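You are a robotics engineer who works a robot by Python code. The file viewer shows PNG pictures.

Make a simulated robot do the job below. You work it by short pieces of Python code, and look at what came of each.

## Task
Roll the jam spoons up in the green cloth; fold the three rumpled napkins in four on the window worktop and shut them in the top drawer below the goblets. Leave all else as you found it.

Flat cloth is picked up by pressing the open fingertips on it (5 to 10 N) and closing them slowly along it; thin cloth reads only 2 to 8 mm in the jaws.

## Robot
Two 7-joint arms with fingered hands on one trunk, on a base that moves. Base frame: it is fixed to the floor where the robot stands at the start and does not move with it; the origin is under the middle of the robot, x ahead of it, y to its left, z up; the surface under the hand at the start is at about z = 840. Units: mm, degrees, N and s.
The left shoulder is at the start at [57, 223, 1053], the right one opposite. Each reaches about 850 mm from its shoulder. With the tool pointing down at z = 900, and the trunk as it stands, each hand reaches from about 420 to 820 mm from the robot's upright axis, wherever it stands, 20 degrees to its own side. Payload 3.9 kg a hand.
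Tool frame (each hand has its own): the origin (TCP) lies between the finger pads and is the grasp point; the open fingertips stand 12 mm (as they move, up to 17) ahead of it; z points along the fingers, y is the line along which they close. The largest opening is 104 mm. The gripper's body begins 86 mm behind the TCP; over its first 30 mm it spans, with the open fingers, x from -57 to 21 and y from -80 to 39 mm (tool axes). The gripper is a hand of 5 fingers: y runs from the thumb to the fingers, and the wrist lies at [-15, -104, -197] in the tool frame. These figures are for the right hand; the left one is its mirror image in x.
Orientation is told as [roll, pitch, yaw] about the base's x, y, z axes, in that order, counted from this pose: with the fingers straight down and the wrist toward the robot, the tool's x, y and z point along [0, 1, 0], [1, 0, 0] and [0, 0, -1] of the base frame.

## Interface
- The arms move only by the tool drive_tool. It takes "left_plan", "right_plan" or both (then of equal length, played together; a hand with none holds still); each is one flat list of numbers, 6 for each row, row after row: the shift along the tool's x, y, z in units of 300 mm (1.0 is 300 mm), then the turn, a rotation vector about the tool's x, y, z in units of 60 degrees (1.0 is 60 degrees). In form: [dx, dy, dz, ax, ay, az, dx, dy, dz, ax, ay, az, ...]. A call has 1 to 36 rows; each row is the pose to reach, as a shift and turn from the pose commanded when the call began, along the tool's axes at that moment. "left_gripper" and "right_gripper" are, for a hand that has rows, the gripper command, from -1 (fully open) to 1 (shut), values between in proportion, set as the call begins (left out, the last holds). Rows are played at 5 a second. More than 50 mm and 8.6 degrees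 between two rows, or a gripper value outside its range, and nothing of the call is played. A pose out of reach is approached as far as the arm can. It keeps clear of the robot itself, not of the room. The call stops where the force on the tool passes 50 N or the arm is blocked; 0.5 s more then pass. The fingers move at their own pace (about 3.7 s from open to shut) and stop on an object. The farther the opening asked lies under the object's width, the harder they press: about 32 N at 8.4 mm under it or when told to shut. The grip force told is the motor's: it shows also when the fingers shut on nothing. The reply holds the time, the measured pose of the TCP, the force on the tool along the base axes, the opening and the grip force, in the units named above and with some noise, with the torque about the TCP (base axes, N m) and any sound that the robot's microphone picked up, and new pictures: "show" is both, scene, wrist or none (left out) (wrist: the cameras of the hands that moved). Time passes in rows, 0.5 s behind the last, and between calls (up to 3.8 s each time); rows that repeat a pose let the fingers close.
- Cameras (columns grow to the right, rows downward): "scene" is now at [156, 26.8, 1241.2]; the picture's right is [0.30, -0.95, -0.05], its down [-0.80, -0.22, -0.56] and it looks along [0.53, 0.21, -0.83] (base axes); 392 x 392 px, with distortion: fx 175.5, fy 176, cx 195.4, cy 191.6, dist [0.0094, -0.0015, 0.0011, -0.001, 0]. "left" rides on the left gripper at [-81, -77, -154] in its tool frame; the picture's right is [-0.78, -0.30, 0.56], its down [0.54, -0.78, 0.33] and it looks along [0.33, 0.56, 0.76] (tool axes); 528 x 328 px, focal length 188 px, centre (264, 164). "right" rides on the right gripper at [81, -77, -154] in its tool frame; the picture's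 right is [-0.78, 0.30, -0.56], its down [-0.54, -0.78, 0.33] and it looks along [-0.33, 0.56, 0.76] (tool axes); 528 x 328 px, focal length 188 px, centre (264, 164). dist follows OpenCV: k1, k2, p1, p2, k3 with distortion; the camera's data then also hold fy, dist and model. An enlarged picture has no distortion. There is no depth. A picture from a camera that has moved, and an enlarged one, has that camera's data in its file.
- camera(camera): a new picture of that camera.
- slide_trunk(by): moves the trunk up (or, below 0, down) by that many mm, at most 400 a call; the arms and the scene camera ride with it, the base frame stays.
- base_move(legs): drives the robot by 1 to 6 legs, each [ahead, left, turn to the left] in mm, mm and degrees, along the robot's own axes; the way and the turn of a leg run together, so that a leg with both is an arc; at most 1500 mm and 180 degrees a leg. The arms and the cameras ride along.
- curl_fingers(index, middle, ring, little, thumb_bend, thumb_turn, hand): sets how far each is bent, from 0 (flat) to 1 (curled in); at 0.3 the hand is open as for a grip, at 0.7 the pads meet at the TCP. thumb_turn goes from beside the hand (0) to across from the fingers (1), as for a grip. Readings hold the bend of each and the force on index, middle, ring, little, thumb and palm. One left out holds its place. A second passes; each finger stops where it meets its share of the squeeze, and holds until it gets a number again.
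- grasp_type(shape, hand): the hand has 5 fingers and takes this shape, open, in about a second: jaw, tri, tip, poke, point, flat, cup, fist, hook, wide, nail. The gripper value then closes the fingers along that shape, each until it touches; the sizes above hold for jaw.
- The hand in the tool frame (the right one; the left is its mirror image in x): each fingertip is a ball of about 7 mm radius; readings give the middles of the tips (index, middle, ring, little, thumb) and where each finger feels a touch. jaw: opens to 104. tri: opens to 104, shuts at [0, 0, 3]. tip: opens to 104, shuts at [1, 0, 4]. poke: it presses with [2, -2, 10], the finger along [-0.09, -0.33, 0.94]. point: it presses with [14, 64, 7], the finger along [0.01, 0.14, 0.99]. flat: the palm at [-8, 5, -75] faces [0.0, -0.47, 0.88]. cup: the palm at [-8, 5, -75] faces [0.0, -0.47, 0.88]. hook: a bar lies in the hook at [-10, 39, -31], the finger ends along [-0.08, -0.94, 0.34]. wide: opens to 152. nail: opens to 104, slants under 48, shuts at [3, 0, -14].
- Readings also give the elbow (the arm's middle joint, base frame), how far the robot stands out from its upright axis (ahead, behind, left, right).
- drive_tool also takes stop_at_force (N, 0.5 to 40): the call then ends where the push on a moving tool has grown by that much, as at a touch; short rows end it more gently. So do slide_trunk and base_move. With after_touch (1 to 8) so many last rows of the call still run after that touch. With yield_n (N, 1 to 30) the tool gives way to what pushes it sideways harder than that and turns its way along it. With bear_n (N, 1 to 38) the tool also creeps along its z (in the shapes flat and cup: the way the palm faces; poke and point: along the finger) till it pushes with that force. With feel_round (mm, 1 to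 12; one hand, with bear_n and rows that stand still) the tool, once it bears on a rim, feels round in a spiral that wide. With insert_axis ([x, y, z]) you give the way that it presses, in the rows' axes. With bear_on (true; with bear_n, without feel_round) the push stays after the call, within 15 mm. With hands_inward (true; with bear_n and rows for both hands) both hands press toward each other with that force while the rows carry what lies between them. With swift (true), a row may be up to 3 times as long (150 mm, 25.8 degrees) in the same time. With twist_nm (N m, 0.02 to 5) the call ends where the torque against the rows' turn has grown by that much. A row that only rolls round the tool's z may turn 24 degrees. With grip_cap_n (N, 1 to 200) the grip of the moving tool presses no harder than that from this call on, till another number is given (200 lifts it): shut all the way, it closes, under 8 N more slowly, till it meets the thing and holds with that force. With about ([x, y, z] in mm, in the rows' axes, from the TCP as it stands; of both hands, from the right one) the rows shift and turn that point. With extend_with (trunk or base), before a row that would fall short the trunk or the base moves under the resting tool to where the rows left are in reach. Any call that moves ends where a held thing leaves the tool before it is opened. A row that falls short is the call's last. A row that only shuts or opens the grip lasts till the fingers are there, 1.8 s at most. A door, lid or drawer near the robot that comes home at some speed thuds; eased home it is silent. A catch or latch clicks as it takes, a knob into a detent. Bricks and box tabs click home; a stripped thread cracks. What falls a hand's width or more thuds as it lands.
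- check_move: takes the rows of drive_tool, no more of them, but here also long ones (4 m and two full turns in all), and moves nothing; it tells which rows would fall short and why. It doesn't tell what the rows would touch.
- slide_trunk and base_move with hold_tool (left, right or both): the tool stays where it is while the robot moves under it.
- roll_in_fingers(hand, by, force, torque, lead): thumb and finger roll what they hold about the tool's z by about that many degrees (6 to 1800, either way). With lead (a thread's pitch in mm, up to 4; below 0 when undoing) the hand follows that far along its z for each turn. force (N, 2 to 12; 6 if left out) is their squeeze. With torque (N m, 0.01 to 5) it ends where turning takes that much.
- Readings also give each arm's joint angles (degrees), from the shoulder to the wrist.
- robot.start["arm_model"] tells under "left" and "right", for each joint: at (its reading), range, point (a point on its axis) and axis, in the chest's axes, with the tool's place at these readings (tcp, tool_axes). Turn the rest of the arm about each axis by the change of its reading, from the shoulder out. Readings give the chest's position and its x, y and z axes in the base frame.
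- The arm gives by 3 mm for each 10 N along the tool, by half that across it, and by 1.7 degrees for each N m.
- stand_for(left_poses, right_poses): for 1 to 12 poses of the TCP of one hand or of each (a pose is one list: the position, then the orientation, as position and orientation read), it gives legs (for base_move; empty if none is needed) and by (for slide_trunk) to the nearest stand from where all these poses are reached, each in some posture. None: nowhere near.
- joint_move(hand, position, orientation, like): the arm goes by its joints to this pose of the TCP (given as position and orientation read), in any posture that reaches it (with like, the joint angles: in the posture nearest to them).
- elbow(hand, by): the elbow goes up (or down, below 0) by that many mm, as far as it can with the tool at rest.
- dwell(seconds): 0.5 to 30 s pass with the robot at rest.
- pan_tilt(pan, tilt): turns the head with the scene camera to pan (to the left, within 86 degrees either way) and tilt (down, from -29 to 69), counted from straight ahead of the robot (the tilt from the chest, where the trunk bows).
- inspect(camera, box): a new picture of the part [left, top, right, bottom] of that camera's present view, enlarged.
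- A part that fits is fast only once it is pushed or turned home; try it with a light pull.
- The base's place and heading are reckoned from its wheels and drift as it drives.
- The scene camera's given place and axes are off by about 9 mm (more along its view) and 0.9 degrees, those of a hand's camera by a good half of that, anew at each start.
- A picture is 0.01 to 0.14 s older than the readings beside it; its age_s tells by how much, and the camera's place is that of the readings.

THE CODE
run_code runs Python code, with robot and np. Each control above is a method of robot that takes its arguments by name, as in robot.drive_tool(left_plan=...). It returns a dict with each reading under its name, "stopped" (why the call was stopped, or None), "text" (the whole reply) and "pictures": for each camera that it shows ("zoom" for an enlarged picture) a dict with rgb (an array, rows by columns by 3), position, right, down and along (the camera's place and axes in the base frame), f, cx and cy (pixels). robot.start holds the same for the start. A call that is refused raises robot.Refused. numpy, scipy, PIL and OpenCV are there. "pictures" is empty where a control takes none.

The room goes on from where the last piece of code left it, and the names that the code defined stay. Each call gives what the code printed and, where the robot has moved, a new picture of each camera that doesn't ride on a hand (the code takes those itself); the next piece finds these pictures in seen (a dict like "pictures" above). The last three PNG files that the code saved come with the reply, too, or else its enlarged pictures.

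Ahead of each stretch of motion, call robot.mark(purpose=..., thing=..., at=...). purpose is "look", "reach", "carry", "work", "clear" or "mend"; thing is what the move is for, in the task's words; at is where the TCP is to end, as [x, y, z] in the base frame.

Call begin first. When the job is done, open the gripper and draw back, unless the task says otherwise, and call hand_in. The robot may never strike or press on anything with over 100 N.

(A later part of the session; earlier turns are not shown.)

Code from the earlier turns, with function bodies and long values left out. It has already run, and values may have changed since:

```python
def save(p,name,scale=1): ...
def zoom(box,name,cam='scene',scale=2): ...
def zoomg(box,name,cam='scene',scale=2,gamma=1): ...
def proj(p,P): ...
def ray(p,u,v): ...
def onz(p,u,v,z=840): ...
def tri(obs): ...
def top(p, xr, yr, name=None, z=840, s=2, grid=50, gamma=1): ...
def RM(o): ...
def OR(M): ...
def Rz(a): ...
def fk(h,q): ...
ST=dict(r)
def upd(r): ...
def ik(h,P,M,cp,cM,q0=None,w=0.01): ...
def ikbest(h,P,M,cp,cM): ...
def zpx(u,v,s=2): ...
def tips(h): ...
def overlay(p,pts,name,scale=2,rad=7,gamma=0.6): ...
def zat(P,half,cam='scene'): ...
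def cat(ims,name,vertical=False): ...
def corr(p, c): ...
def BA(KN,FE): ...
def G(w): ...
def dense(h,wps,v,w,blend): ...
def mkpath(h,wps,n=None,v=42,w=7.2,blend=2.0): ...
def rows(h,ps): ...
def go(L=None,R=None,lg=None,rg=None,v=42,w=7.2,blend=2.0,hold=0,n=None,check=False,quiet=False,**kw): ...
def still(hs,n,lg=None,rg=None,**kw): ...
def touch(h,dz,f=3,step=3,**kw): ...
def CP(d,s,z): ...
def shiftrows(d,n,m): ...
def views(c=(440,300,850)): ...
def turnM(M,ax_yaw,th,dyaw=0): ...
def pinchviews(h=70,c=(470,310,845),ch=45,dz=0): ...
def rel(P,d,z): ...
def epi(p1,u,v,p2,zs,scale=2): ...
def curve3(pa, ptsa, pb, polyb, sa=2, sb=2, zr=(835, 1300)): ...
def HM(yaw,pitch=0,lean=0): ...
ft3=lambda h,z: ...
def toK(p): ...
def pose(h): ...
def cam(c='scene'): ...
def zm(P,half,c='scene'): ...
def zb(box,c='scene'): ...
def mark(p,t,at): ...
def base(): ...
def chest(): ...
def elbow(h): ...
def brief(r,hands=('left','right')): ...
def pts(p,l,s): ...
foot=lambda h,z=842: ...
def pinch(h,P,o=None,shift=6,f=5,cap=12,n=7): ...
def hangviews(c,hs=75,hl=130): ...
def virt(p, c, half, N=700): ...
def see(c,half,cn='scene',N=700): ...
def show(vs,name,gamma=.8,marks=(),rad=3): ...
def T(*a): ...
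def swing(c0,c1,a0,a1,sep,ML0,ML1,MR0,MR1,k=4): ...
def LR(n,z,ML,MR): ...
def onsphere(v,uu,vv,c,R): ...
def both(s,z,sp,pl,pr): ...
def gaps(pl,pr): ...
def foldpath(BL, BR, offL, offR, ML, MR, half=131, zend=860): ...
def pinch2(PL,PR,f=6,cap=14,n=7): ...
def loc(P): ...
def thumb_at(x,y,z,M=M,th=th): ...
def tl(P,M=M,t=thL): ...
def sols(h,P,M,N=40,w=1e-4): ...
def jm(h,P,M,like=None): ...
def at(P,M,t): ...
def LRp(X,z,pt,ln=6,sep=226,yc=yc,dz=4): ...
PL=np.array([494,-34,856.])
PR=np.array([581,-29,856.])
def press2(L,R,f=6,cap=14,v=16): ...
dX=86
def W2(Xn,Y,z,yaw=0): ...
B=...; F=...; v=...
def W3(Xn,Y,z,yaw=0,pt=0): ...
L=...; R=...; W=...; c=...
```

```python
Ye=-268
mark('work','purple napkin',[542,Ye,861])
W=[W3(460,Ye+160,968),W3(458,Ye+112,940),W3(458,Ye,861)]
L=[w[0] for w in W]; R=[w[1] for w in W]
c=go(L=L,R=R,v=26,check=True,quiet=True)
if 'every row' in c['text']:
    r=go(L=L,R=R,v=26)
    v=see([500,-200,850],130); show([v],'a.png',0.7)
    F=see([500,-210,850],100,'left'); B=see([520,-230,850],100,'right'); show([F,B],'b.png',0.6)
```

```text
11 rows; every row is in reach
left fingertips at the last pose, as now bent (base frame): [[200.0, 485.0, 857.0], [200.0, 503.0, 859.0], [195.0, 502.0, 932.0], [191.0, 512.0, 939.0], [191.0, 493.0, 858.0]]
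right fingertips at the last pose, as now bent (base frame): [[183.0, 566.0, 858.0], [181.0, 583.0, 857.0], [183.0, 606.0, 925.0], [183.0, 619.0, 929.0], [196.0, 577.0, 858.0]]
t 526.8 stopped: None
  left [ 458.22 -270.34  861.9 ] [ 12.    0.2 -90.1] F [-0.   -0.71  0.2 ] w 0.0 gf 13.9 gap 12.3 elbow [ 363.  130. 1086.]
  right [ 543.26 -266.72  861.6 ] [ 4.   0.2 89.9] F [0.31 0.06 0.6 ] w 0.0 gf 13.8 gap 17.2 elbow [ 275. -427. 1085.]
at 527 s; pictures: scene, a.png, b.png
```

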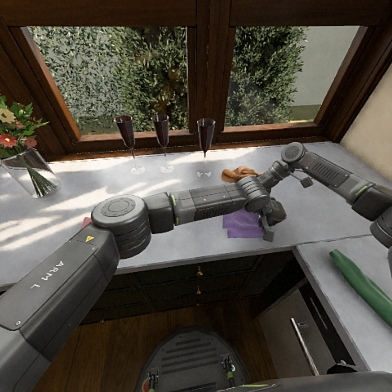

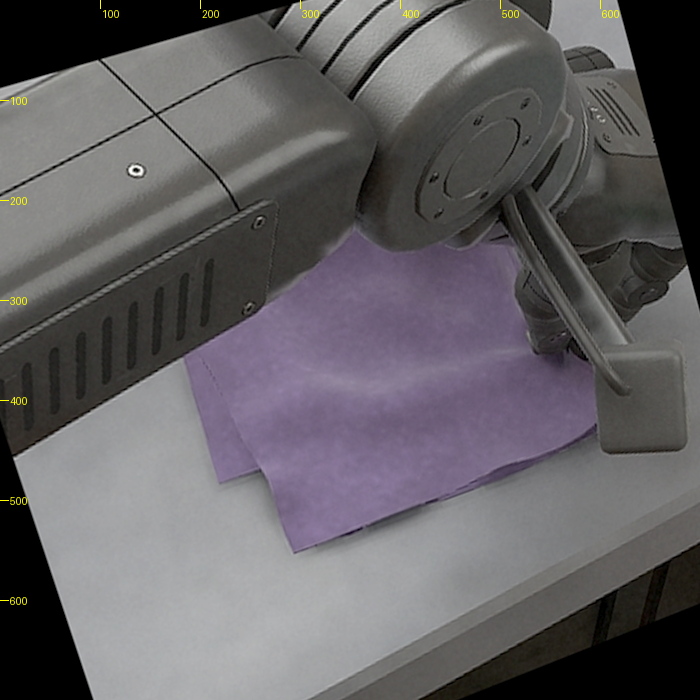

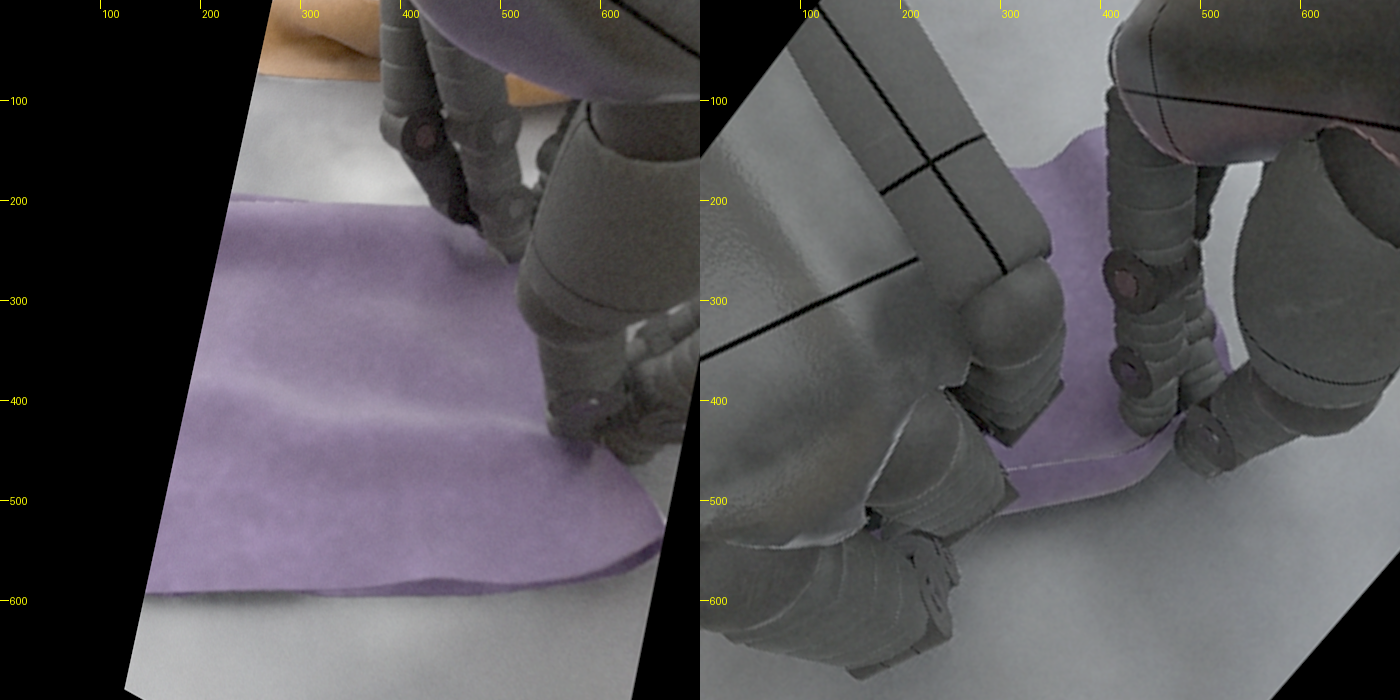

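```python
O_r0=see([720,-280,860],130,'right'); O_l0=see([720,-280,860],130,'left')
mark('clear','purple napkin',[545,-275,905])
pl,Ml=pose('left'); pr,Mr=pose('right')
r=go(L=[(pl+[0,-8,0],None)],R=[(pr+[0,-8,0],None)],n=4,lg=G(18),rg=G(18))
mark('reach','orange napkin',[630,-150,935])
L=[(pl+[0,-4,45],HM(-90,0,12)),(np.array([450,-80,960.]),HM(-70,-5,5)),(np.array([490,200,1000.]),HM(-30,-10,-5))]
R=[(pr+[0,-4,45],HM(90,0,4)),(np.array([585,-270,945.]),HM(50,0,4)),(np.array([620,-230,950.]),HM(0,-8,0)),(np.array([640,-165,935.]),HM(-40,-20,0))]
c=go(L=L,R=R,v=36,check=True)
show([O_r0,O_l0],'a.png',0.7)
```

```text
t 528.1 stopped: None
  left [ 457.89 -278.07  861.4 ] [ 12.    0.2 -90.1] F [-0.3  -0.66  0.1 ] w 18.4 gf 0.1 gap 34.7 elbow [ 359.  123. 1086.]
  right [ 543.55 -274.35  861.9 ] [ 4.   0.3 89.9] F [ 0.59 -0.09  0.3 ] w 19.7 gf 0.1 gap 33.3 elbow [ 273. -429. 1086.]
22 rows; every row is in reach
left fingertips at the last pose, as now bent (base frame): [[-256.0, 468.0, 998.0], [-270.0, 475.0, 997.0], [-303.0, 452.0, 1051.0], [-315.0, 454.0, 1055.0], [-276.0, 440.0, 993.0]]
right fingertips at the last pose, as now bent (base frame): [[71.0, 675.0, 936.0], [85.0, 667.0, 936.0], [77.0, 622.0, 985.0], [86.0, 613.0, 991.0], [62.0, 644.0, 926.0]]
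at 528 s; pictures: scene, a.png
```

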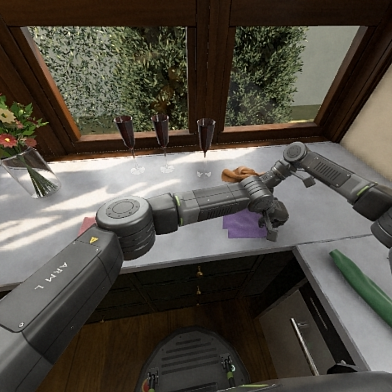

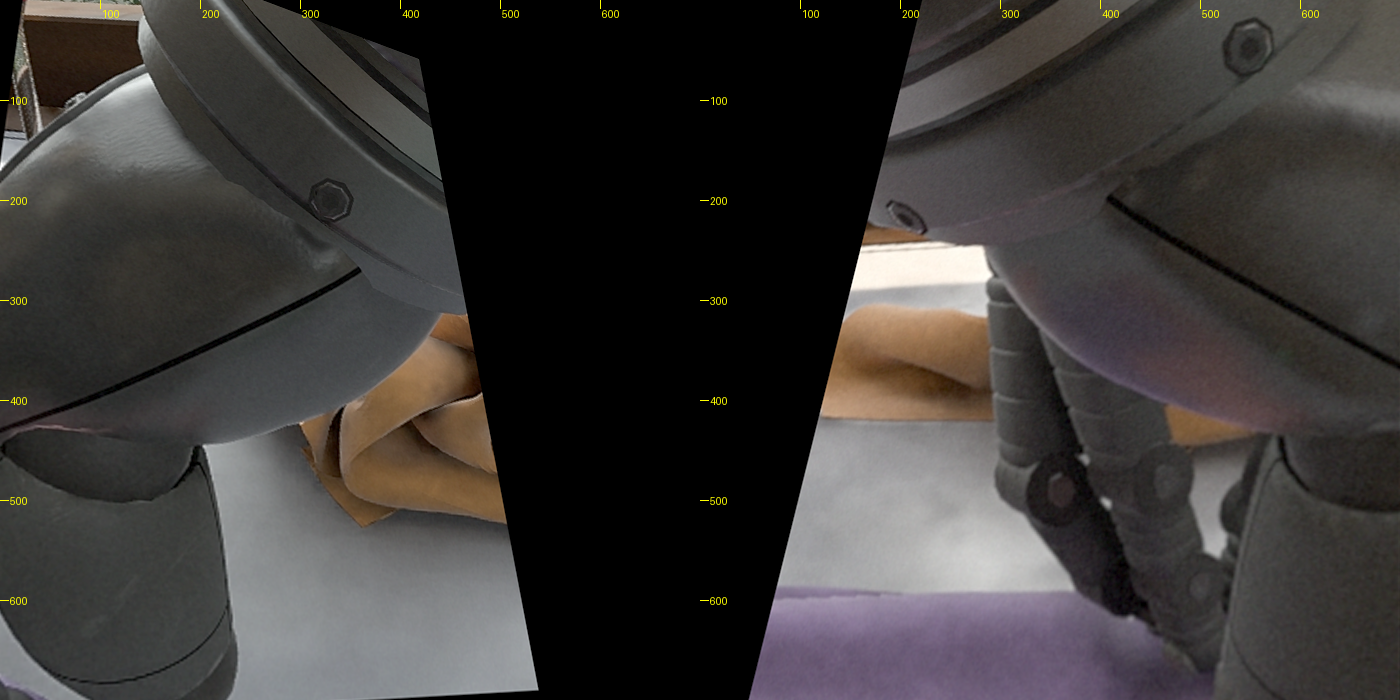

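```python
L=[(pl+[0,-4,45],HM(-90,0,12)),(np.array([450,-80,960.]),HM(-70,-5,5)),(np.array([490,200,1000.]),HM(-30,-10,-5))]
R=[(pr+[0,-4,45],HM(90,0,4)),(np.array([560,-300,935.]),HM(65,0,4)),(np.array([575,-320,955.]),HM(15,-5,4))]
c=go(L=L,R=R,v=40,check=True,quiet=True)
if 'every row' in c['text']:
    r=go(L=L,R=R,v=40)
    p=cam('scene'); top(p,(380,620),(-340,-80),'a.png',843,2.6,20,0.7)
    O_s=see([720,-290,860],120); O_r=see([720,-290,860],120,'right')
    show([O_s],'b.png',0.7); show([O_r],'c.png',0.7)
else: print(c['text'])
```

```text
16 rows; every row is in reach
left fingertips at the last pose, as now bent (base frame): [[-256.0, 468.0, 998.0], [-270.0, 475.0, 997.0], [-303.0, 452.0, 1051.0], [-315.0, 454.0, 1055.0], [-276.0, 440.0, 993.0]]
right fingertips at the last pose, as now bent (base frame): [[218.0, 627.0, 953.0], [233.0, 633.0, 952.0], [263.0, 616.0, 1008.0], [275.0, 620.0, 1014.0], [239.0, 600.0, 950.0]]
t 532.3 stopped: None
  left [489.58 200.73 999.1 ] [ -5.2 -10.2 -30.2] F [-0.34 -0.96  0.4 ] w 18.4 gf 0.1 gap 34.7 elbow [ 225.  552. 1137.]
  right [ 574.07 -319.59  954.7 ] [ 4.2 -5.  14.7] F [ 0.48 -0.17  0.1 ] w 19.4 gf 0.1 gap 33.3 elbow [ 182. -490. 1136.]
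at 532 s; pictures: scene, a.png, b.png, c.png
```

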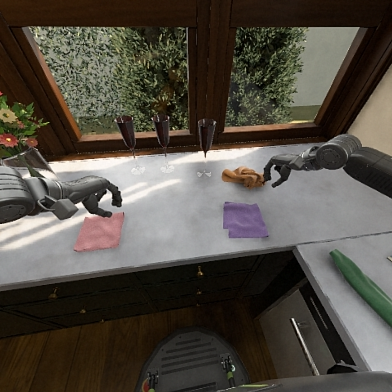

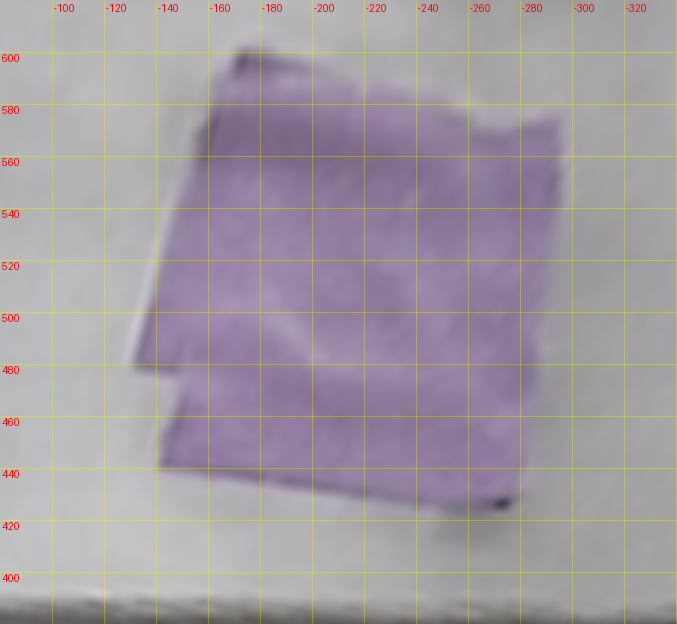

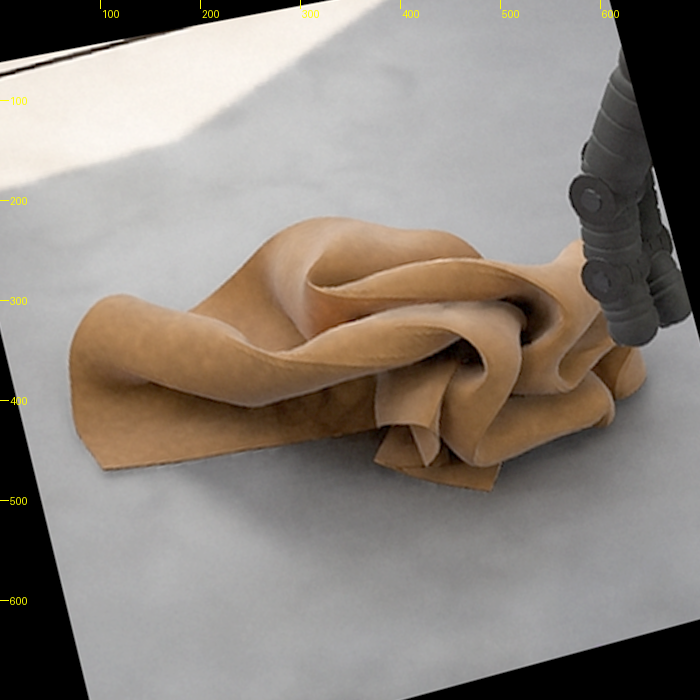

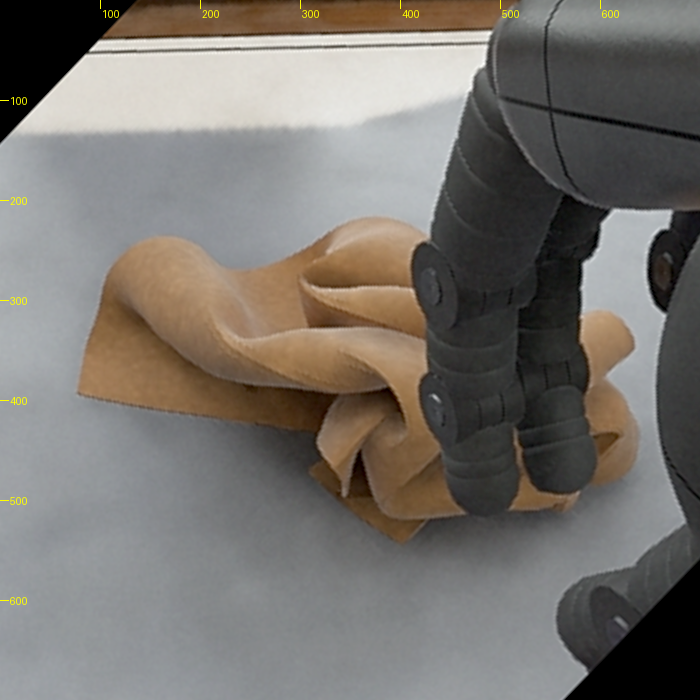

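```python
A=see([490,-190,845],100); B=see([490,-190,845],100,'right'); C=see([490,-190,845],100,'left')
show([A],'a.png',0.6); show([B],'b.png',0.6); show([C],'c.png',0.6)
```

```text
at 532 s; pictures: a.png, b.png, c.png
```

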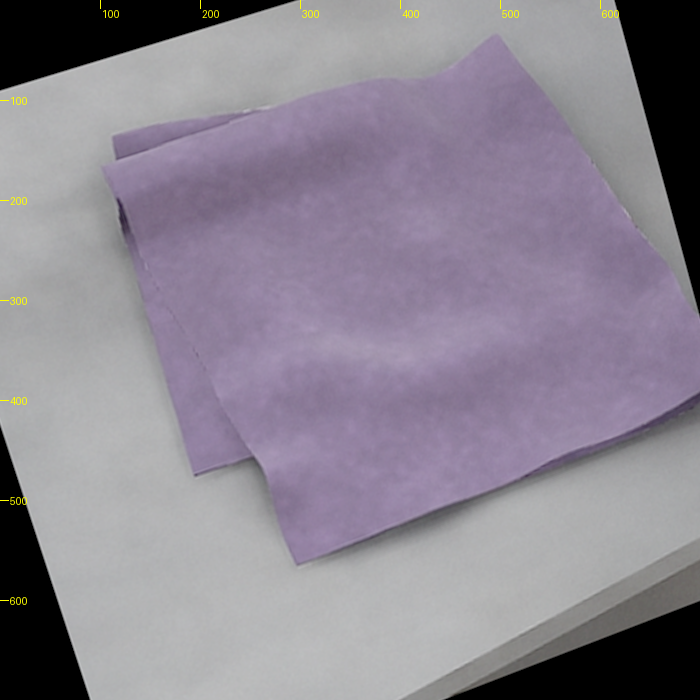

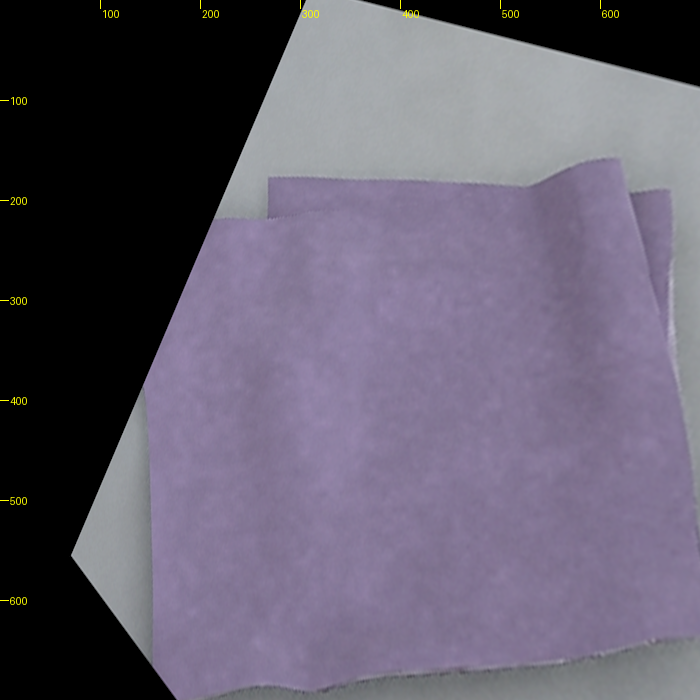

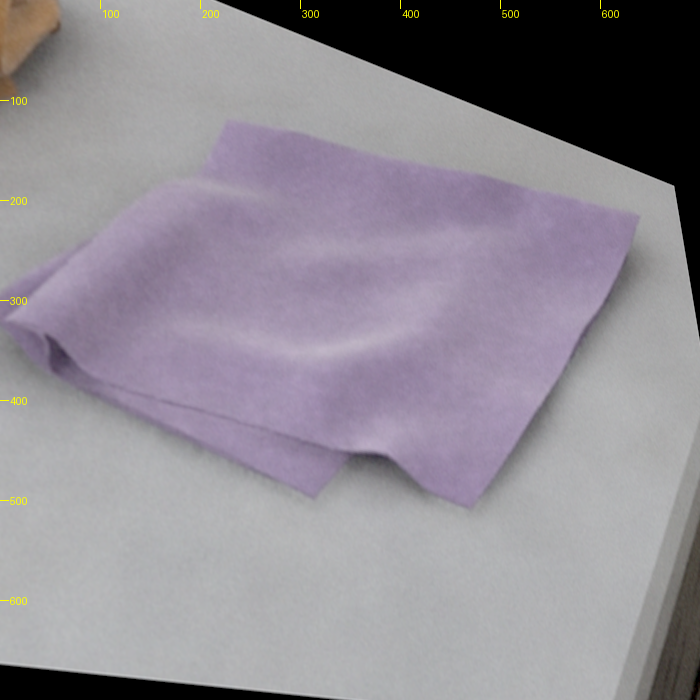

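```python
for q in [(175,698),(260,686),(320,690),(450,670),(560,661),(690,637)]: print(q,onz(B,*q,846),onz(B,*q,852))
print('far vertex',T((A,497,34),(C,227,120)),' near spine end',onz(C,638,214,850),onz(C,638,214,858))
print('TL',T((A,298,565),(C,472,508)),'B?',T((A,194,474),(C,315,497)))
Pp=np.array([505,-279,855.])
R=[(np.array([530,-300,915.]),HM(60,-3,0)),(Pp+[0,0,25],HM(84,-2,0)),(Pp,HM(84,-2,0))]
c=go(R=R,v=26,check=True)
```

```text
(175, 698) [ 425.45 -270.96  846.  ] [ 426.49 -271.03  852.  ]
(260, 686) [ 447.04 -273.08  846.  ] [ 447.58 -273.1   852.  ]
(320, 690) [ 461.72 -277.52  846.  ] [ 461.92 -277.43  852.  ]
(450, 670) [ 495.2  -280.43  846.  ] [ 494.63 -280.27  852.  ]
(560, 661) [ 523.29 -284.77  846.  ] [ 522.06 -284.52  852.  ]
(690, 637) [ 557.8  -286.81  846.  ] [ 555.77 -286.51  852.  ]
far vertex (array([ 568.38, -293.1 ,  851.12]), array([0.9, 0.9]))  near spine end [ 425.28 -280.97  850.  ] [ 423.46 -267.93  858.  ]
TL (array([ 439.94, -142.39,  838.37]), array([0.3, 0.3])) B? (array([ 480.02, -132.89,  838.95]), array([0.1, 0.1]))
13 rows; every row is in reach
right fingertips at the last pose, as now bent (base frame): [[187.0, 532.0, 852.0], [186.0, 548.0, 851.0], [210.0, 566.0, 911.0], [211.0, 577.0, 917.0], [219.0, 542.0, 851.0]]
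at 532 s; pictures: scene
```

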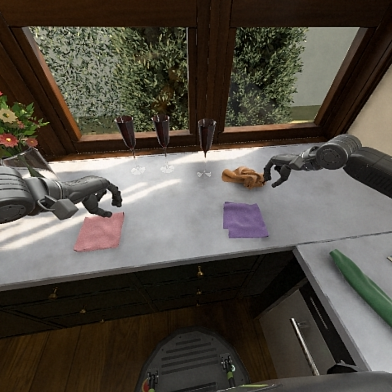

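```python
Pp=np.array([508,-272,854.5])
mark('mend','purple napkin',list(Pp))
R=[(np.array([535,-292,912.]),HM(60,-2,0)),(Pp+[0,0,24],HM(83,-1,0)),(Pp,HM(83,-1,0))]
c=go(R=R,v=28,check=True,quiet=True)
if 'every row' in c['text']:
    r=go(R=R,v=28,rg=G(27))
    r=still(['right'],2,bear_n=3)
    B=see(Pp,50,'right'); 
    r=still(['right'],7,rg=1,bear_n=3,grip_cap_n=14)
    B2=see(Pp,50,'right'); show([B,B2],'a.png',0.6)
    print(tips('right'))
```

```text
13 rows; every row is in reach
right fingertips at the last pose, as now bent (base frame): [[179.0, 534.0, 851.0], [179.0, 550.0, 851.0], [202.0, 568.0, 910.0], [203.0, 579.0, 916.0], [212.0, 543.0, 851.0]]
t 535.3 stopped: None
  right [ 507.91 -272.02  854.4 ] [ 0.2 -1.  83.2] F [ 0.49 -0.07  0.6 ] w 27.8 gf 0.1 gap 42.8 elbow [ 221. -465. 1094.]
t 536.0 stopped: None
  right [ 508.49 -272.2   852.7 ] [ 0.2 -1.  83.1] F [ 0.1  -0.01  1.9 ] w 27.8 gf 0.1 gap 41.6 elbow [ 223. -464. 1093.]
t 539.6 stopped: None
  right [ 507.86 -271.7   853.4 ] [ 0.2 -1.  83.1] F [ 0.85 -0.43  3.  ] w 0.0 gf 13.9 gap 12.9 elbow [ 223. -464. 1093.]
[[ 499.83 -267.14  849.49]
 [ 516.48 -269.45  849.13]
 [ 532.11 -279.63  919.34]
 [ 543.88 -282.45  924.47]
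 [ 506.23 -278.38  849.08]]
at 540 s; pictures: scene, a.png
```

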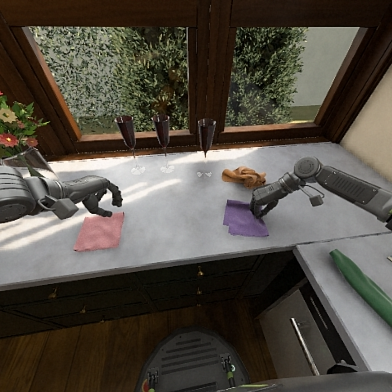

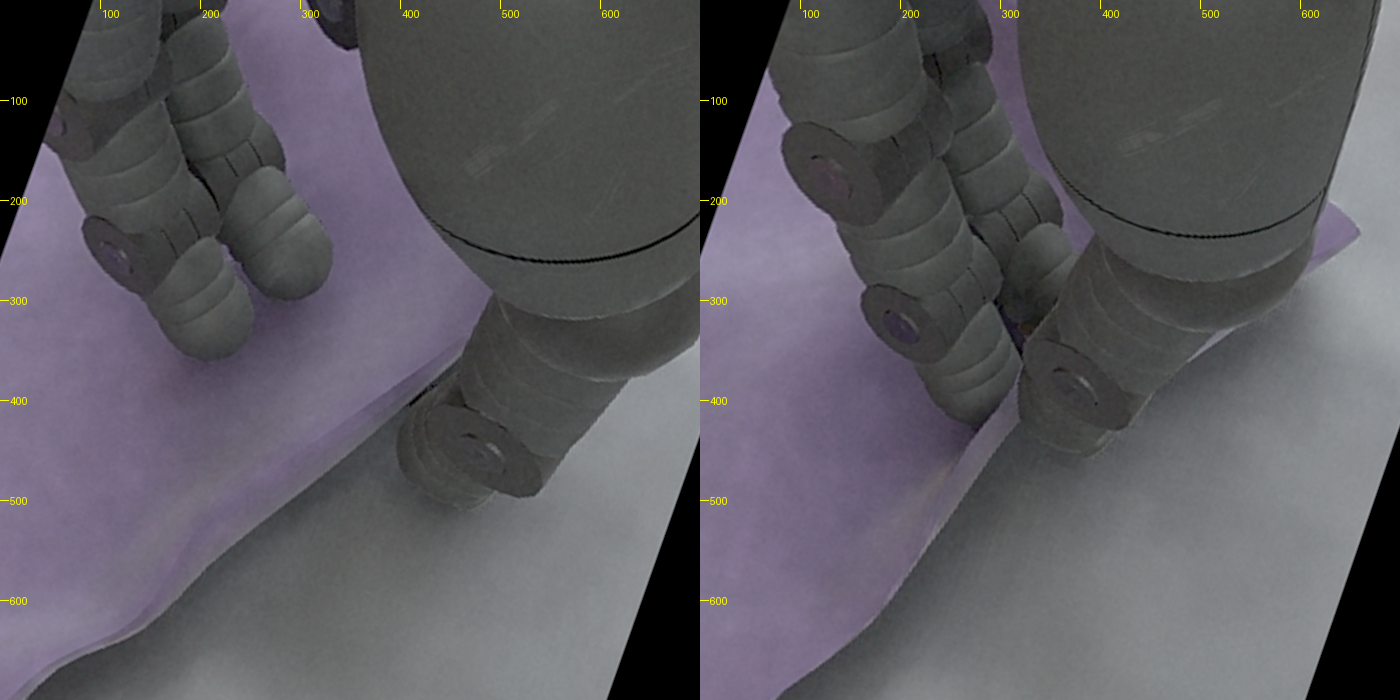

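```python
pr,Mr=pose('right')
R=[(pr+[0,25,70],HM(83,0,0)),(np.array([530,-190,1010.]),HM(60,0,2)),(np.array([560,-60,1105.]),HM(0,0,8))]
L=[(np.array([560,110,990.]),HM(0,0,-72))]
c=go(L=L,R=R,v=34,check=True)
for P,M in (([565,10,990],HM(0,0,-72)),([565,10,990],HM(0,0,-85)),([565,10,990],HM(0,15,-72))):
    print(ikbest('left',np.array(P,float),M,*chest()))
print(ST['left'].keys() if 'left' in ST else ST.keys())
```

```text
16 rows; every row is in reach
left fingertips at the last pose, as now bent (base frame): [[-187.0, 555.0, 996.0], [-192.0, 554.0, 981.0], [-250.0, 522.0, 983.0], [-259.0, 520.0, 975.0], [-185.0, 522.0, 989.0]]
right fingertips at the last pose, as now bent (base frame): [[-31.0, 565.0, 1100.0], [-15.0, 567.0, 1098.0], [12.0, 563.0, 1165.0], [24.0, 564.0, 1169.0], [-23.0, 555.0, 1100.0]]
(array([ 42.51,  31.37, -46.11, 105.56,  51.86, -33.29,  78.48]), np.float64(0.0053833348229227205), array([267.3 , 418.94, 949.93]), np.float64(38.439406259044034))
(array([ 36.36,  29.82, -43.9 , 101.95,  64.48, -20.12,  68.15]), np.float64(0.00024517652929441033), array([246.07, 411.81, 927.38]), np.float64(42.0474826958429))
(array([ 48.83,  32.18, -48.93, 103.61,  60.5 , -42.45,  87.39]), np.float64(0.005622940655404153), array([287.58, 422.22, 973.44]), np.float64(40.39115689017598))
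dict_keys(['stopped', 'text', 't', 'left_position', 'left_orientation', 'left_wrist_force', 'left_wrist_torque', 'left_width', 'left_finger_force', 'left_shape', 'left_bend', 'left_finger forces', 'left_fingertips', 'left_joint angles', 'left_elbow', 'right_position', 'right_orientation', 'right_wrist_force', 'right_wrist_torque', 'right_width', 'right_finger_force', 'right_shape', 'right_bend', 'right_finger forces', 'right_fingertips', 'right_joint angles', 'right_elbow', 'trunk travel left (down, up)', 'robot x, y, heading', 'stands out', 'chest position', 'chest axes', 'head pan, tilt', 'pictures', 'arm_model', 'left_mean force', 'right_mean force', "left joints allow a turn about the tool's z of", "right joints allow a turn about the tool's z of", 'stopped in row 5 (right hand)', 'right_touch', 'stopped in row 6 (right hand)', 'left_touch', 'stopped in row 4 (left hand)', 'stopped in row 9 (left hand)', 'right hand out of reach, approached as far as the arm can', 'left hand out of reach, approached as far as the arm can'])
at 540 s; pictures: scene
```

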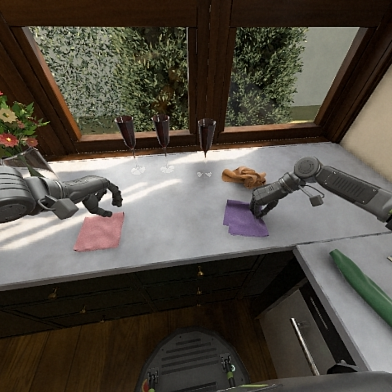

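```python
mark('mend','purple napkin',[560,-60,1105])
r=go(L=L,R=R,v=34,lg=G(30),hold=2)
A=see([560,-30,1020],120); C=see([560,0,1010],100,'left'); B=see([560,-20,1020],100,'right')
show([A],'a.png',0.6); show([C],'b.png',0.6); show([B],'c.png',0.6)
```

```text
t 544.1 stopped: None
  left [560.71 110.88 989.4 ] [-72.1  -0.1   0.1] F [-0.12 -1.5   0.2 ] w 29.4 gf 0.0 gap 45.2 elbow [ 245.  521. 1054.]
  right [ 559.74  -60.01 1103.6 ] [ 7.9 -0.2  0.1] F [ 0.28 -0.14  0.  ] w 0.0 gf 13.9 gap 13.1 elbow [ 335. -368. 1212.]
at 544 s; pictures: scene, a.png, b.png, c.png
```

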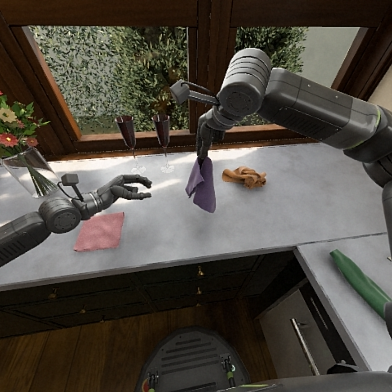

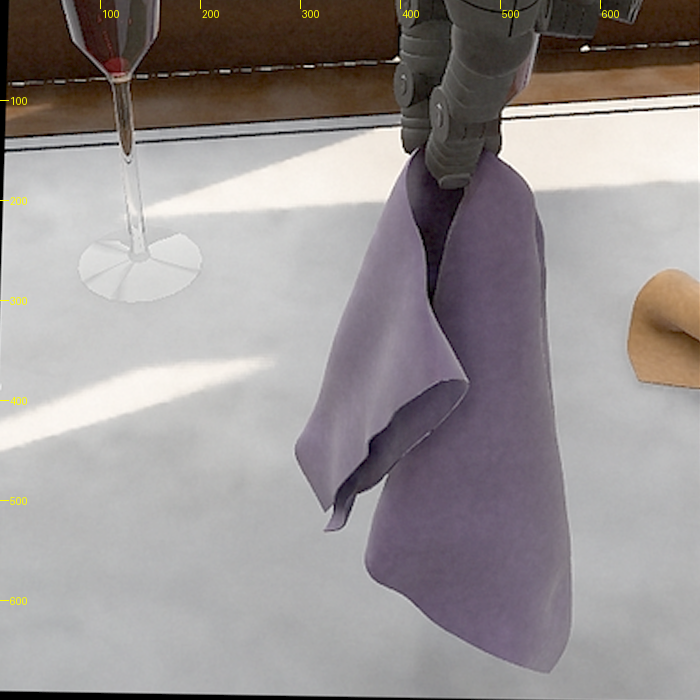

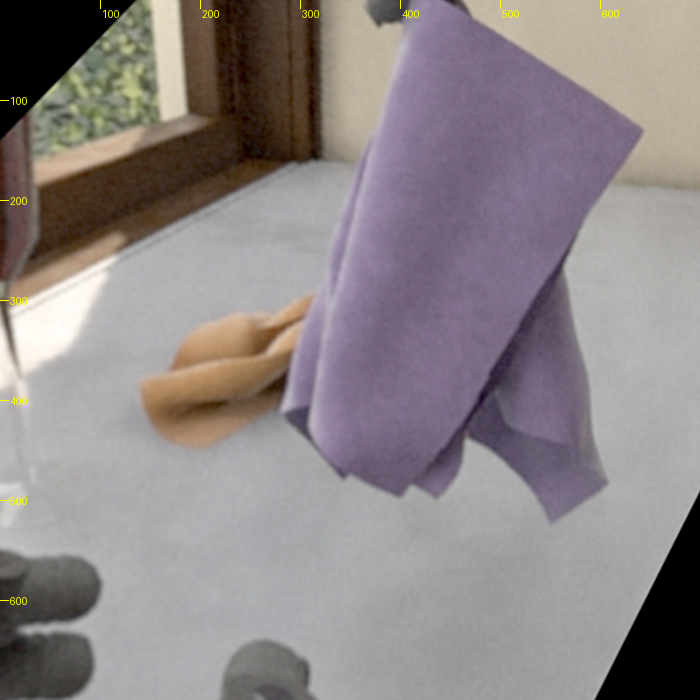

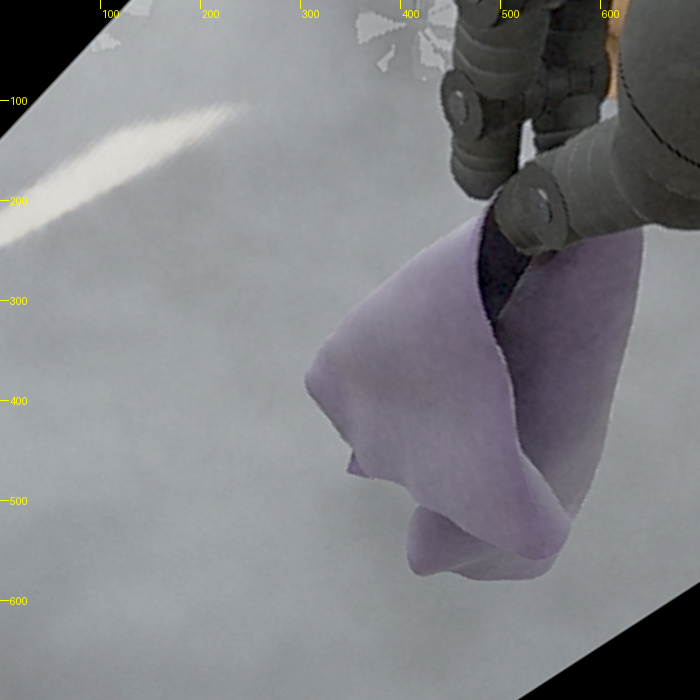

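```python
print('TM',T((A,468,381),(C,643,130)))
for a in [(328,510),(325,530),(343,527),(296,450)]:
    for c_ in [(400,497),(437,497),(345,477),(312,430),(283,411),(458,470)]:
        P,e=T((A,*a),(C,*c_))
        if e[0]<4: print(a,c_,P,e)
A2=see([550,-25,985],45); C2=see([550,-25,985],45,'left'); B2=see([550,-25,985],45,'right')
show([A2],'a.png',0.6); show([C2],'b.png',0.6); show([B2],'c.png',0.6)
```

```text
TM (array([ 489.37,  -55.78, 1066.22]), array([0.8, 0.8]))
(328, 510) (400, 497) [550.35 -20.71 950.88] [0.7 0.7]
(328, 510) (458, 470) [532.16 -18.39 967.75] [2.4 2.4]
(325, 530) (400, 497) [547.79 -19.85 948.38] [3. 3.]
(325, 530) (437, 497) [537.18 -18.14 955.02] [0.4 0.4]
(325, 530) (458, 470) [529.77 -17.64 965.27] [1.1 1.1]
(343, 527) (400, 497) [550.44 -26.65 944.71] [1.9 1.9]
(343, 527) (437, 497) [539.47 -24.71 951.65] [1.5 1.5]
(343, 527) (458, 470) [531.83 -24.07 962.21] [0.1 0.1]
(296, 450) (345, 477) [567.23 -10.66 963.08] [3.1 3.1]
at 545 s; pictures: a.png, b.png, c.png
```

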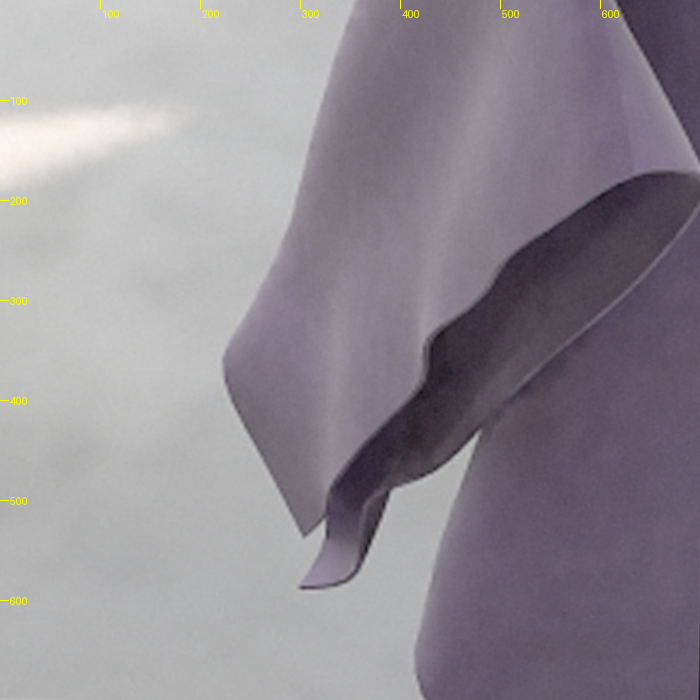

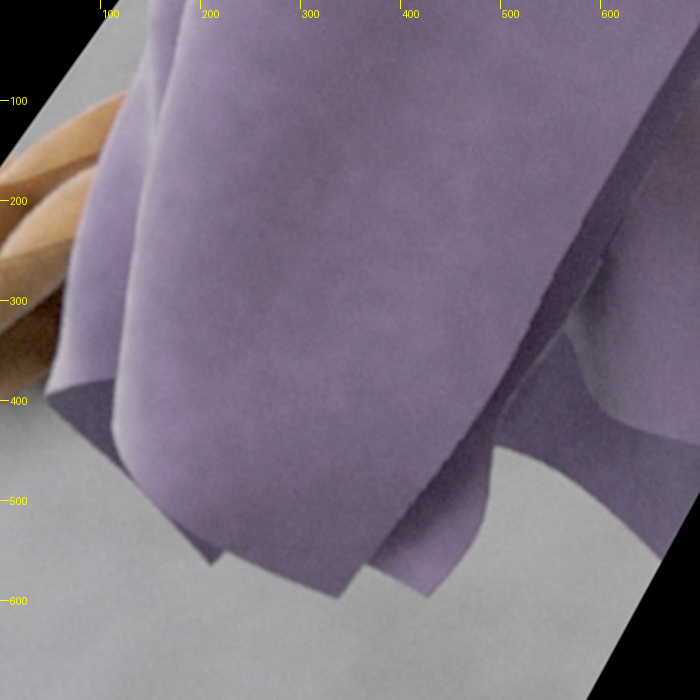

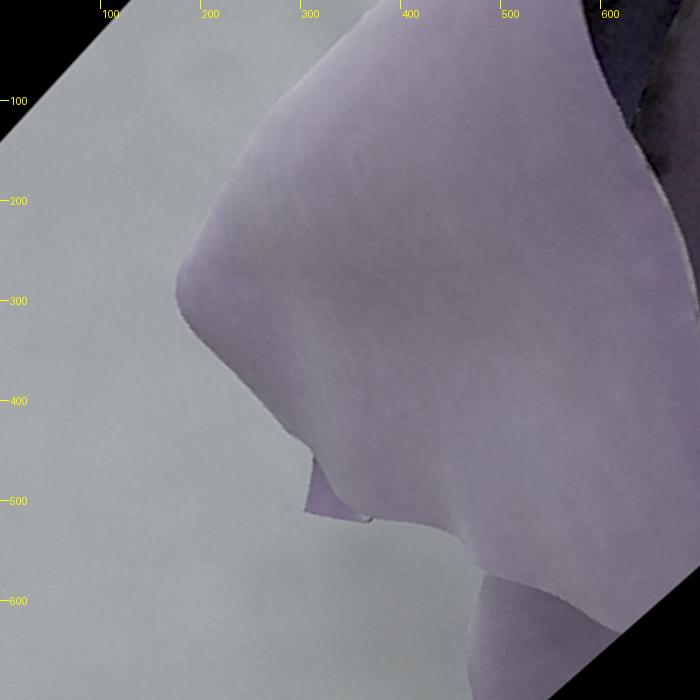

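```python
print(ST["right joints allow a turn about the tool's z of"], ST['right_joint angles'])
print([ (j['range']) for j in robot.start['arm_model']['right']['joints']] if 'joints' in robot.start['arm_model']['right'] else robot.start['arm_model']['right'].keys())
for P in ([560,-60,1105],[560,-140,1105],[520,-140,1080]):
  for yw,pt,ln in ((-50,0,8),(-70,0,8),(-70,-15,0),(-90,-15,0),(-90,-25,-10)):
    q=ikbest('right',np.array(P,float),HM(yw,pt,ln),*chest()); print('R',P,yw,pt,ln,q[0].round(),round(q[1],1),round(q[3],1))
for P in ([570,-20,975],[570,-100,975]):
  for yw,pt,ln in ((0,0,-75),(20,0,-75),(40,0,-75),(55,0,-75),(40,-20,-75)):
    q=ikbest('left',np.array(P,float),HM(yw,pt,ln),*chest()); print('L',P,yw,pt,ln,q[0].round(),round(q[1],1),round(q[3],1),q[2].round())
```

```text
[130.0, -150.0] [102.4, 37.2, -77.3, 105.0, 70.5, -84.9, 69.3]
dict_keys(['at', 'range', 'point', 'axis', 'slides', 'tcp', 'tool_axes'])
R [560, -60, 1105] -50 0 8 [ 127.   20. -109.   96.   86.  -94.  122.] 0.0 21.4
R [560, -60, 1105] -70 0 8 [ 130.   11. -116.   87.   96.  -99.  136.] 0.0 16.4
R [560, -60, 1105] -70 -15 0 [ 130.   -0. -123.   79.   97. -106.  131.] 0.0 8.8
R [560, -60, 1105] -90 -15 0 [ 128.   -9. -132.   62.  111. -113.  135.] 0.0 2.0
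R [560, -60, 1105] -90 -25 -10 [ 129.  -17. -145.   57.  118. -113.  125.] 22.2 2.0
R [560, -140, 1105] -50 0 8 [ 126.   33. -108.  102.   80.  -94.  116.] 0.0 20.7
R [560, -140, 1105] -70 0 8 [ 130.   24. -116.   95.   90.  -99.  132.] 0.0 16.3
R [560, -140, 1105] -70 -15 0 [ 132.   12. -125.   90.   91. -104.  129.] 0.0 11.1
R [560, -140, 1105] -90 -15 0 [ 130.    4. -131.   74.  103. -111.  136.] 0.0 3.8
R [560, -140, 1105] -90 -25 -10 [ 129.   -7. -145.   64.  111. -113.  125.] 6.9 2.0
R [520, -140, 1080] -50 0 8 [ 126.   36. -109.  113.   80.  -95.  124.] 0.0 20.1
R [520, -140, 1080] -70 0 8 [ 131.   27. -117.  106.   91.  -98.  140.] 0.0 16.9
R [520, -140, 1080] -70 -15 0 [ 134.   13. -127.  100.   94. -103.  138.] 0.0 12.4
R [520, -140, 1080] -90 -15 0 [ 132.    6. -132.   87.  107. -108.  146.] 0.0 6.9
R [520, -140, 1080] -90 -25 -10 [ 130.   -5. -143.   75.  114. -113.  135.] 0.0 2.0
L [570, -20, 975] 0 0 -75 [ 41.  26. -47. 101.  49. -30.  79.] 0.0 42.6 [270. 392. 933.]
L [570, -20, 975] 20 0 -75 [ 27.  13. -39. 111.   5. -45. 102.] 0.0 32.9 [221. 326. 876.]
L [570, -20, 975] 40 0 -75 [ 24.   4. -45. 112. -28. -60. 121.] 0.0 27.1 [206. 271. 861.]
L [570, -20, 975] 55 0 -75 [ 25.  -3. -50. 107. -46. -74. 132.] 0.0 20.1 [209. 230. 865.]
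L [570, -20, 975] 40 -20 -75 [ 23.   7. -49. 109. -46. -51. 122.] 0.0 30.3 [200. 289. 860.]
L [570, -100, 975] 0 0 -75 [ 44.  15. -52.  96.  34. -31.  88.] 0.0 37.6 [293. 329. 927.]
L [570, -100, 975] 20 0 -75 [ 33.   5. -48. 103.  -7. -47. 113.] 0.0 28.0 [250. 275. 886.]
L [570, -100, 975] 40 0 -75 [ 32.  -3. -55. 101. -34. -65. 131.] 0.0 19.7 [241. 226. 882.]
L [570, -100, 975] 55 0 -75 [ 34. -11. -59.  93. -47. -80. 141.] 0.0 12.3 [244. 184. 893.]
L [570, -100, 975] 40 -20 -75 [ 31.  -1. -59.  97. -51. -58. 130.] 0.0 21.6 [235. 237. 878.]
at 545 s; pictures: none, as the robot has not moved
```

```python
mark('mend','purple napkin',[545,45,1000])
R=[(np.array([560,-90,1125.]),HM(-72,0,8))]
L=[(np.array([548,50,1000.]),HM(22,0,-75))]
c=go(L=L,R=R,v=30,check=True,quiet=True)
if 'every row' in c['text']:
    r=go(L=L,R=R,v=30,hold=2,lg=G(24))
    A=see([570,-50,1030],100); C=see([570,-50,1020],80,'left'); B=see([570,-60,1030],90,'right')
    show([A],'a.png',0.6); show([C],'b.png',0.6); show([B],'c.png',0.6)
else: print(c['text'])
```

```text
12 rows; every row is in reach
left fingertips at the last pose, as now bent (base frame): [[-135.0, 556.0, 1007.0], [-138.0, 554.0, 992.0], [-177.0, 498.0, 991.0], [-184.0, 492.0, 982.0], [-115.0, 516.0, 999.0]]
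right fingertips at the last pose, as now bent (base frame): [[7.0, 578.0, 1122.0], [13.0, 560.0, 1121.0], [19.0, 535.0, 1187.0], [23.0, 523.0, 1190.0], [0.0, 566.0, 1121.0]]
t 548.1 stopped: None
  left [ 547.7    49.42 1000.1 ] [-74.7   0.1  21.9] F [-0.13 -1.6   0.1 ] w 26.2 gf 0.1 gap 39.8 elbow [217. 411. 907.]
  right [ 559.58  -90.52 1124.5 ] [  7.9   0.  -72.1] F [ 0.3  -0.04  0.  ] w 0.0 gf 13.6 gap 13.0 elbow [ 335. -268. 1332.]
at 548 s; pictures: scene, a.png, b.png, c.png
```

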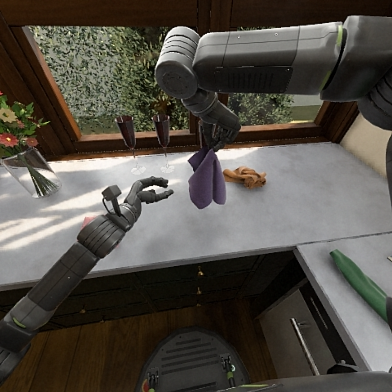

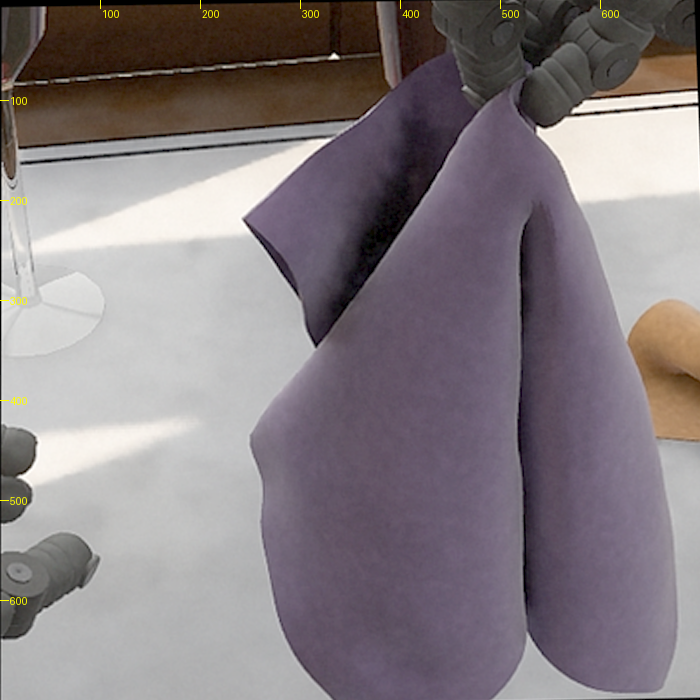

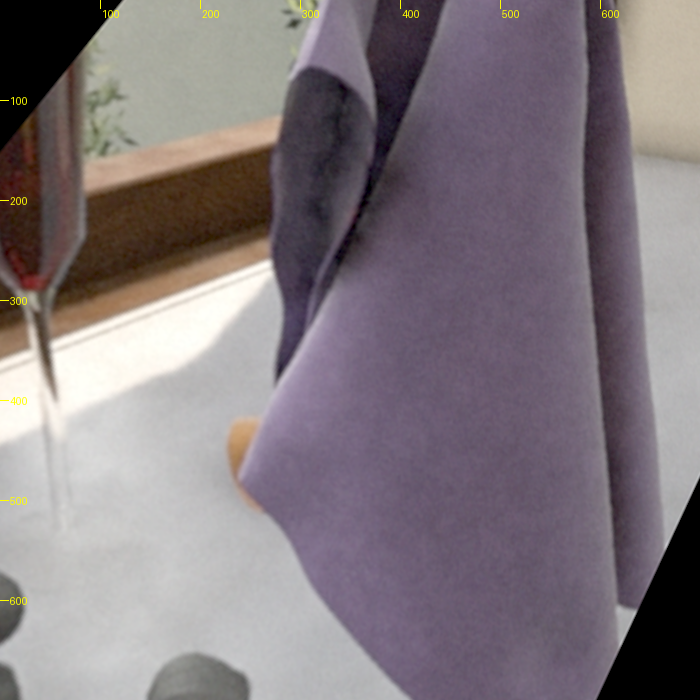

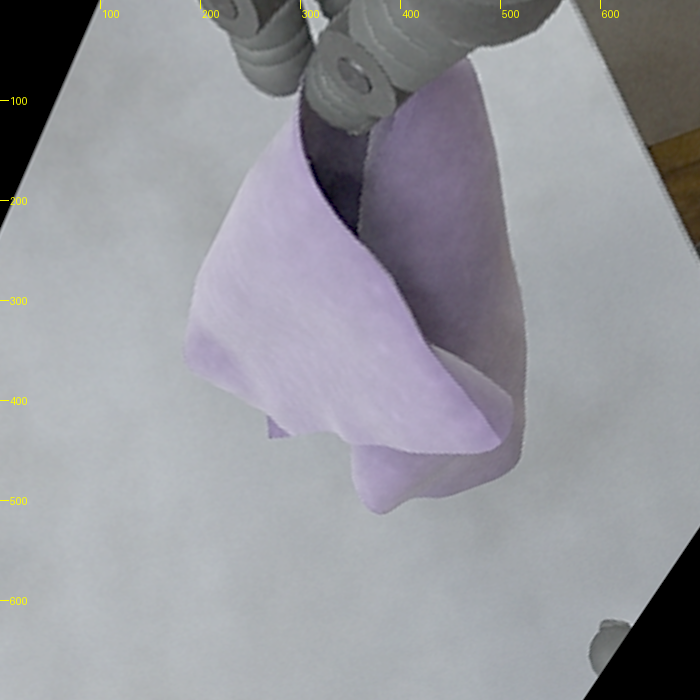

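```python
e1=curve3(A2,[(640,172),(590,197),(510,255),(485,300),(428,345),(420,385),(370,440),(330,495),(305,537)],C2,[(830,-190),(700,25),(600,190),(540,295),(490,400),(400,520),(338,597)],1,1,(930,1080))
e2=curve3(A2,[(680,230),(620,300),(560,350),(500,400),(430,472),(385,492),(360,565),(300,587)],C2,[(840,-150),(700,95),(610,255),(560,330),(495,430),(485,520),(428,597)],1,1,(930,1080))
P0=np.array([559.74,-60.01,1103.6]); P1=pose('right')[0]
def Rz(a):
    a=np.radians(a); return np.array([[np.cos(a),-np.sin(a),0],[np.sin(a),np.cos(a),0],[0,0,1]])
tr=lambda P: P1+Rz(-72.2)@(P-P0)
for nm,e in (('left half',e1),('right half',e2)):
    print(nm)
    for P,err in e: print('  ',tr(P).round(),round(float(err),1))
print('lobe',T((A,250,440),(C,238,482)),T((B,380,513),(C,238,482)))
print('TM',T((A,244,219),(C,308,67)),T((B,497,447),(C,308,67)))
print('TR check',onz(B,268,437,976),'far crease',tr(T((A2,224,360),(B2,176,295))[0]))
print(tips('left'))
```

```text
left half
   [ 550.  -32. 1077.] 45.7
   [ 555.  -28. 1076.] 21.0
   [ 563.  -28. 1066.] 1.5
   [ 567.  -33. 1053.] 0.7
   [ 574.  -38. 1040.] 1.0
   [ 576.  -44. 1028.] 0.7
   [ 583.  -49. 1012.] 0.3
   [590. -56. 994.] 1.4
   [596. -68. 972.] 1.6
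right half
   [ 545.  -31. 1070.] 32.0
   [ 551.  -31. 1059.] 1.6
   [ 558.  -35. 1046.] 0.8
   [ 566.  -39. 1032.] 1.7
   [ 575.  -48. 1009.] 0.7
   [ 581.  -50. 1002.] 0.4
   [585. -52. 985.] 0.4
   [594. -55. 977.] 0.4
lobe (array([577.95, -21.02, 994.42]), array([1.2, 1.2])) (array([576.75, -20.2 , 996.54]), array([0.9, 0.9]))
TM (array([ 555.58,  -19.86, 1088.95]), array([0.1, 0.1])) (array([ 555.29,  -18.26, 1088.94]), array([0.9, 0.9]))
TR check [598.2  -56.13 976.  ] far crease [611.65 -84.96 986.15]
[[ 567.68   50.95 1007.33]
 [ 567.45   55.2   991.12]
 [ 519.1   102.82  990.35]
 [ 514.52  110.14  981.28]
 [ 530.63   39.05  999.14]]
at 548 s; pictures: none, as the robot has not moved
```

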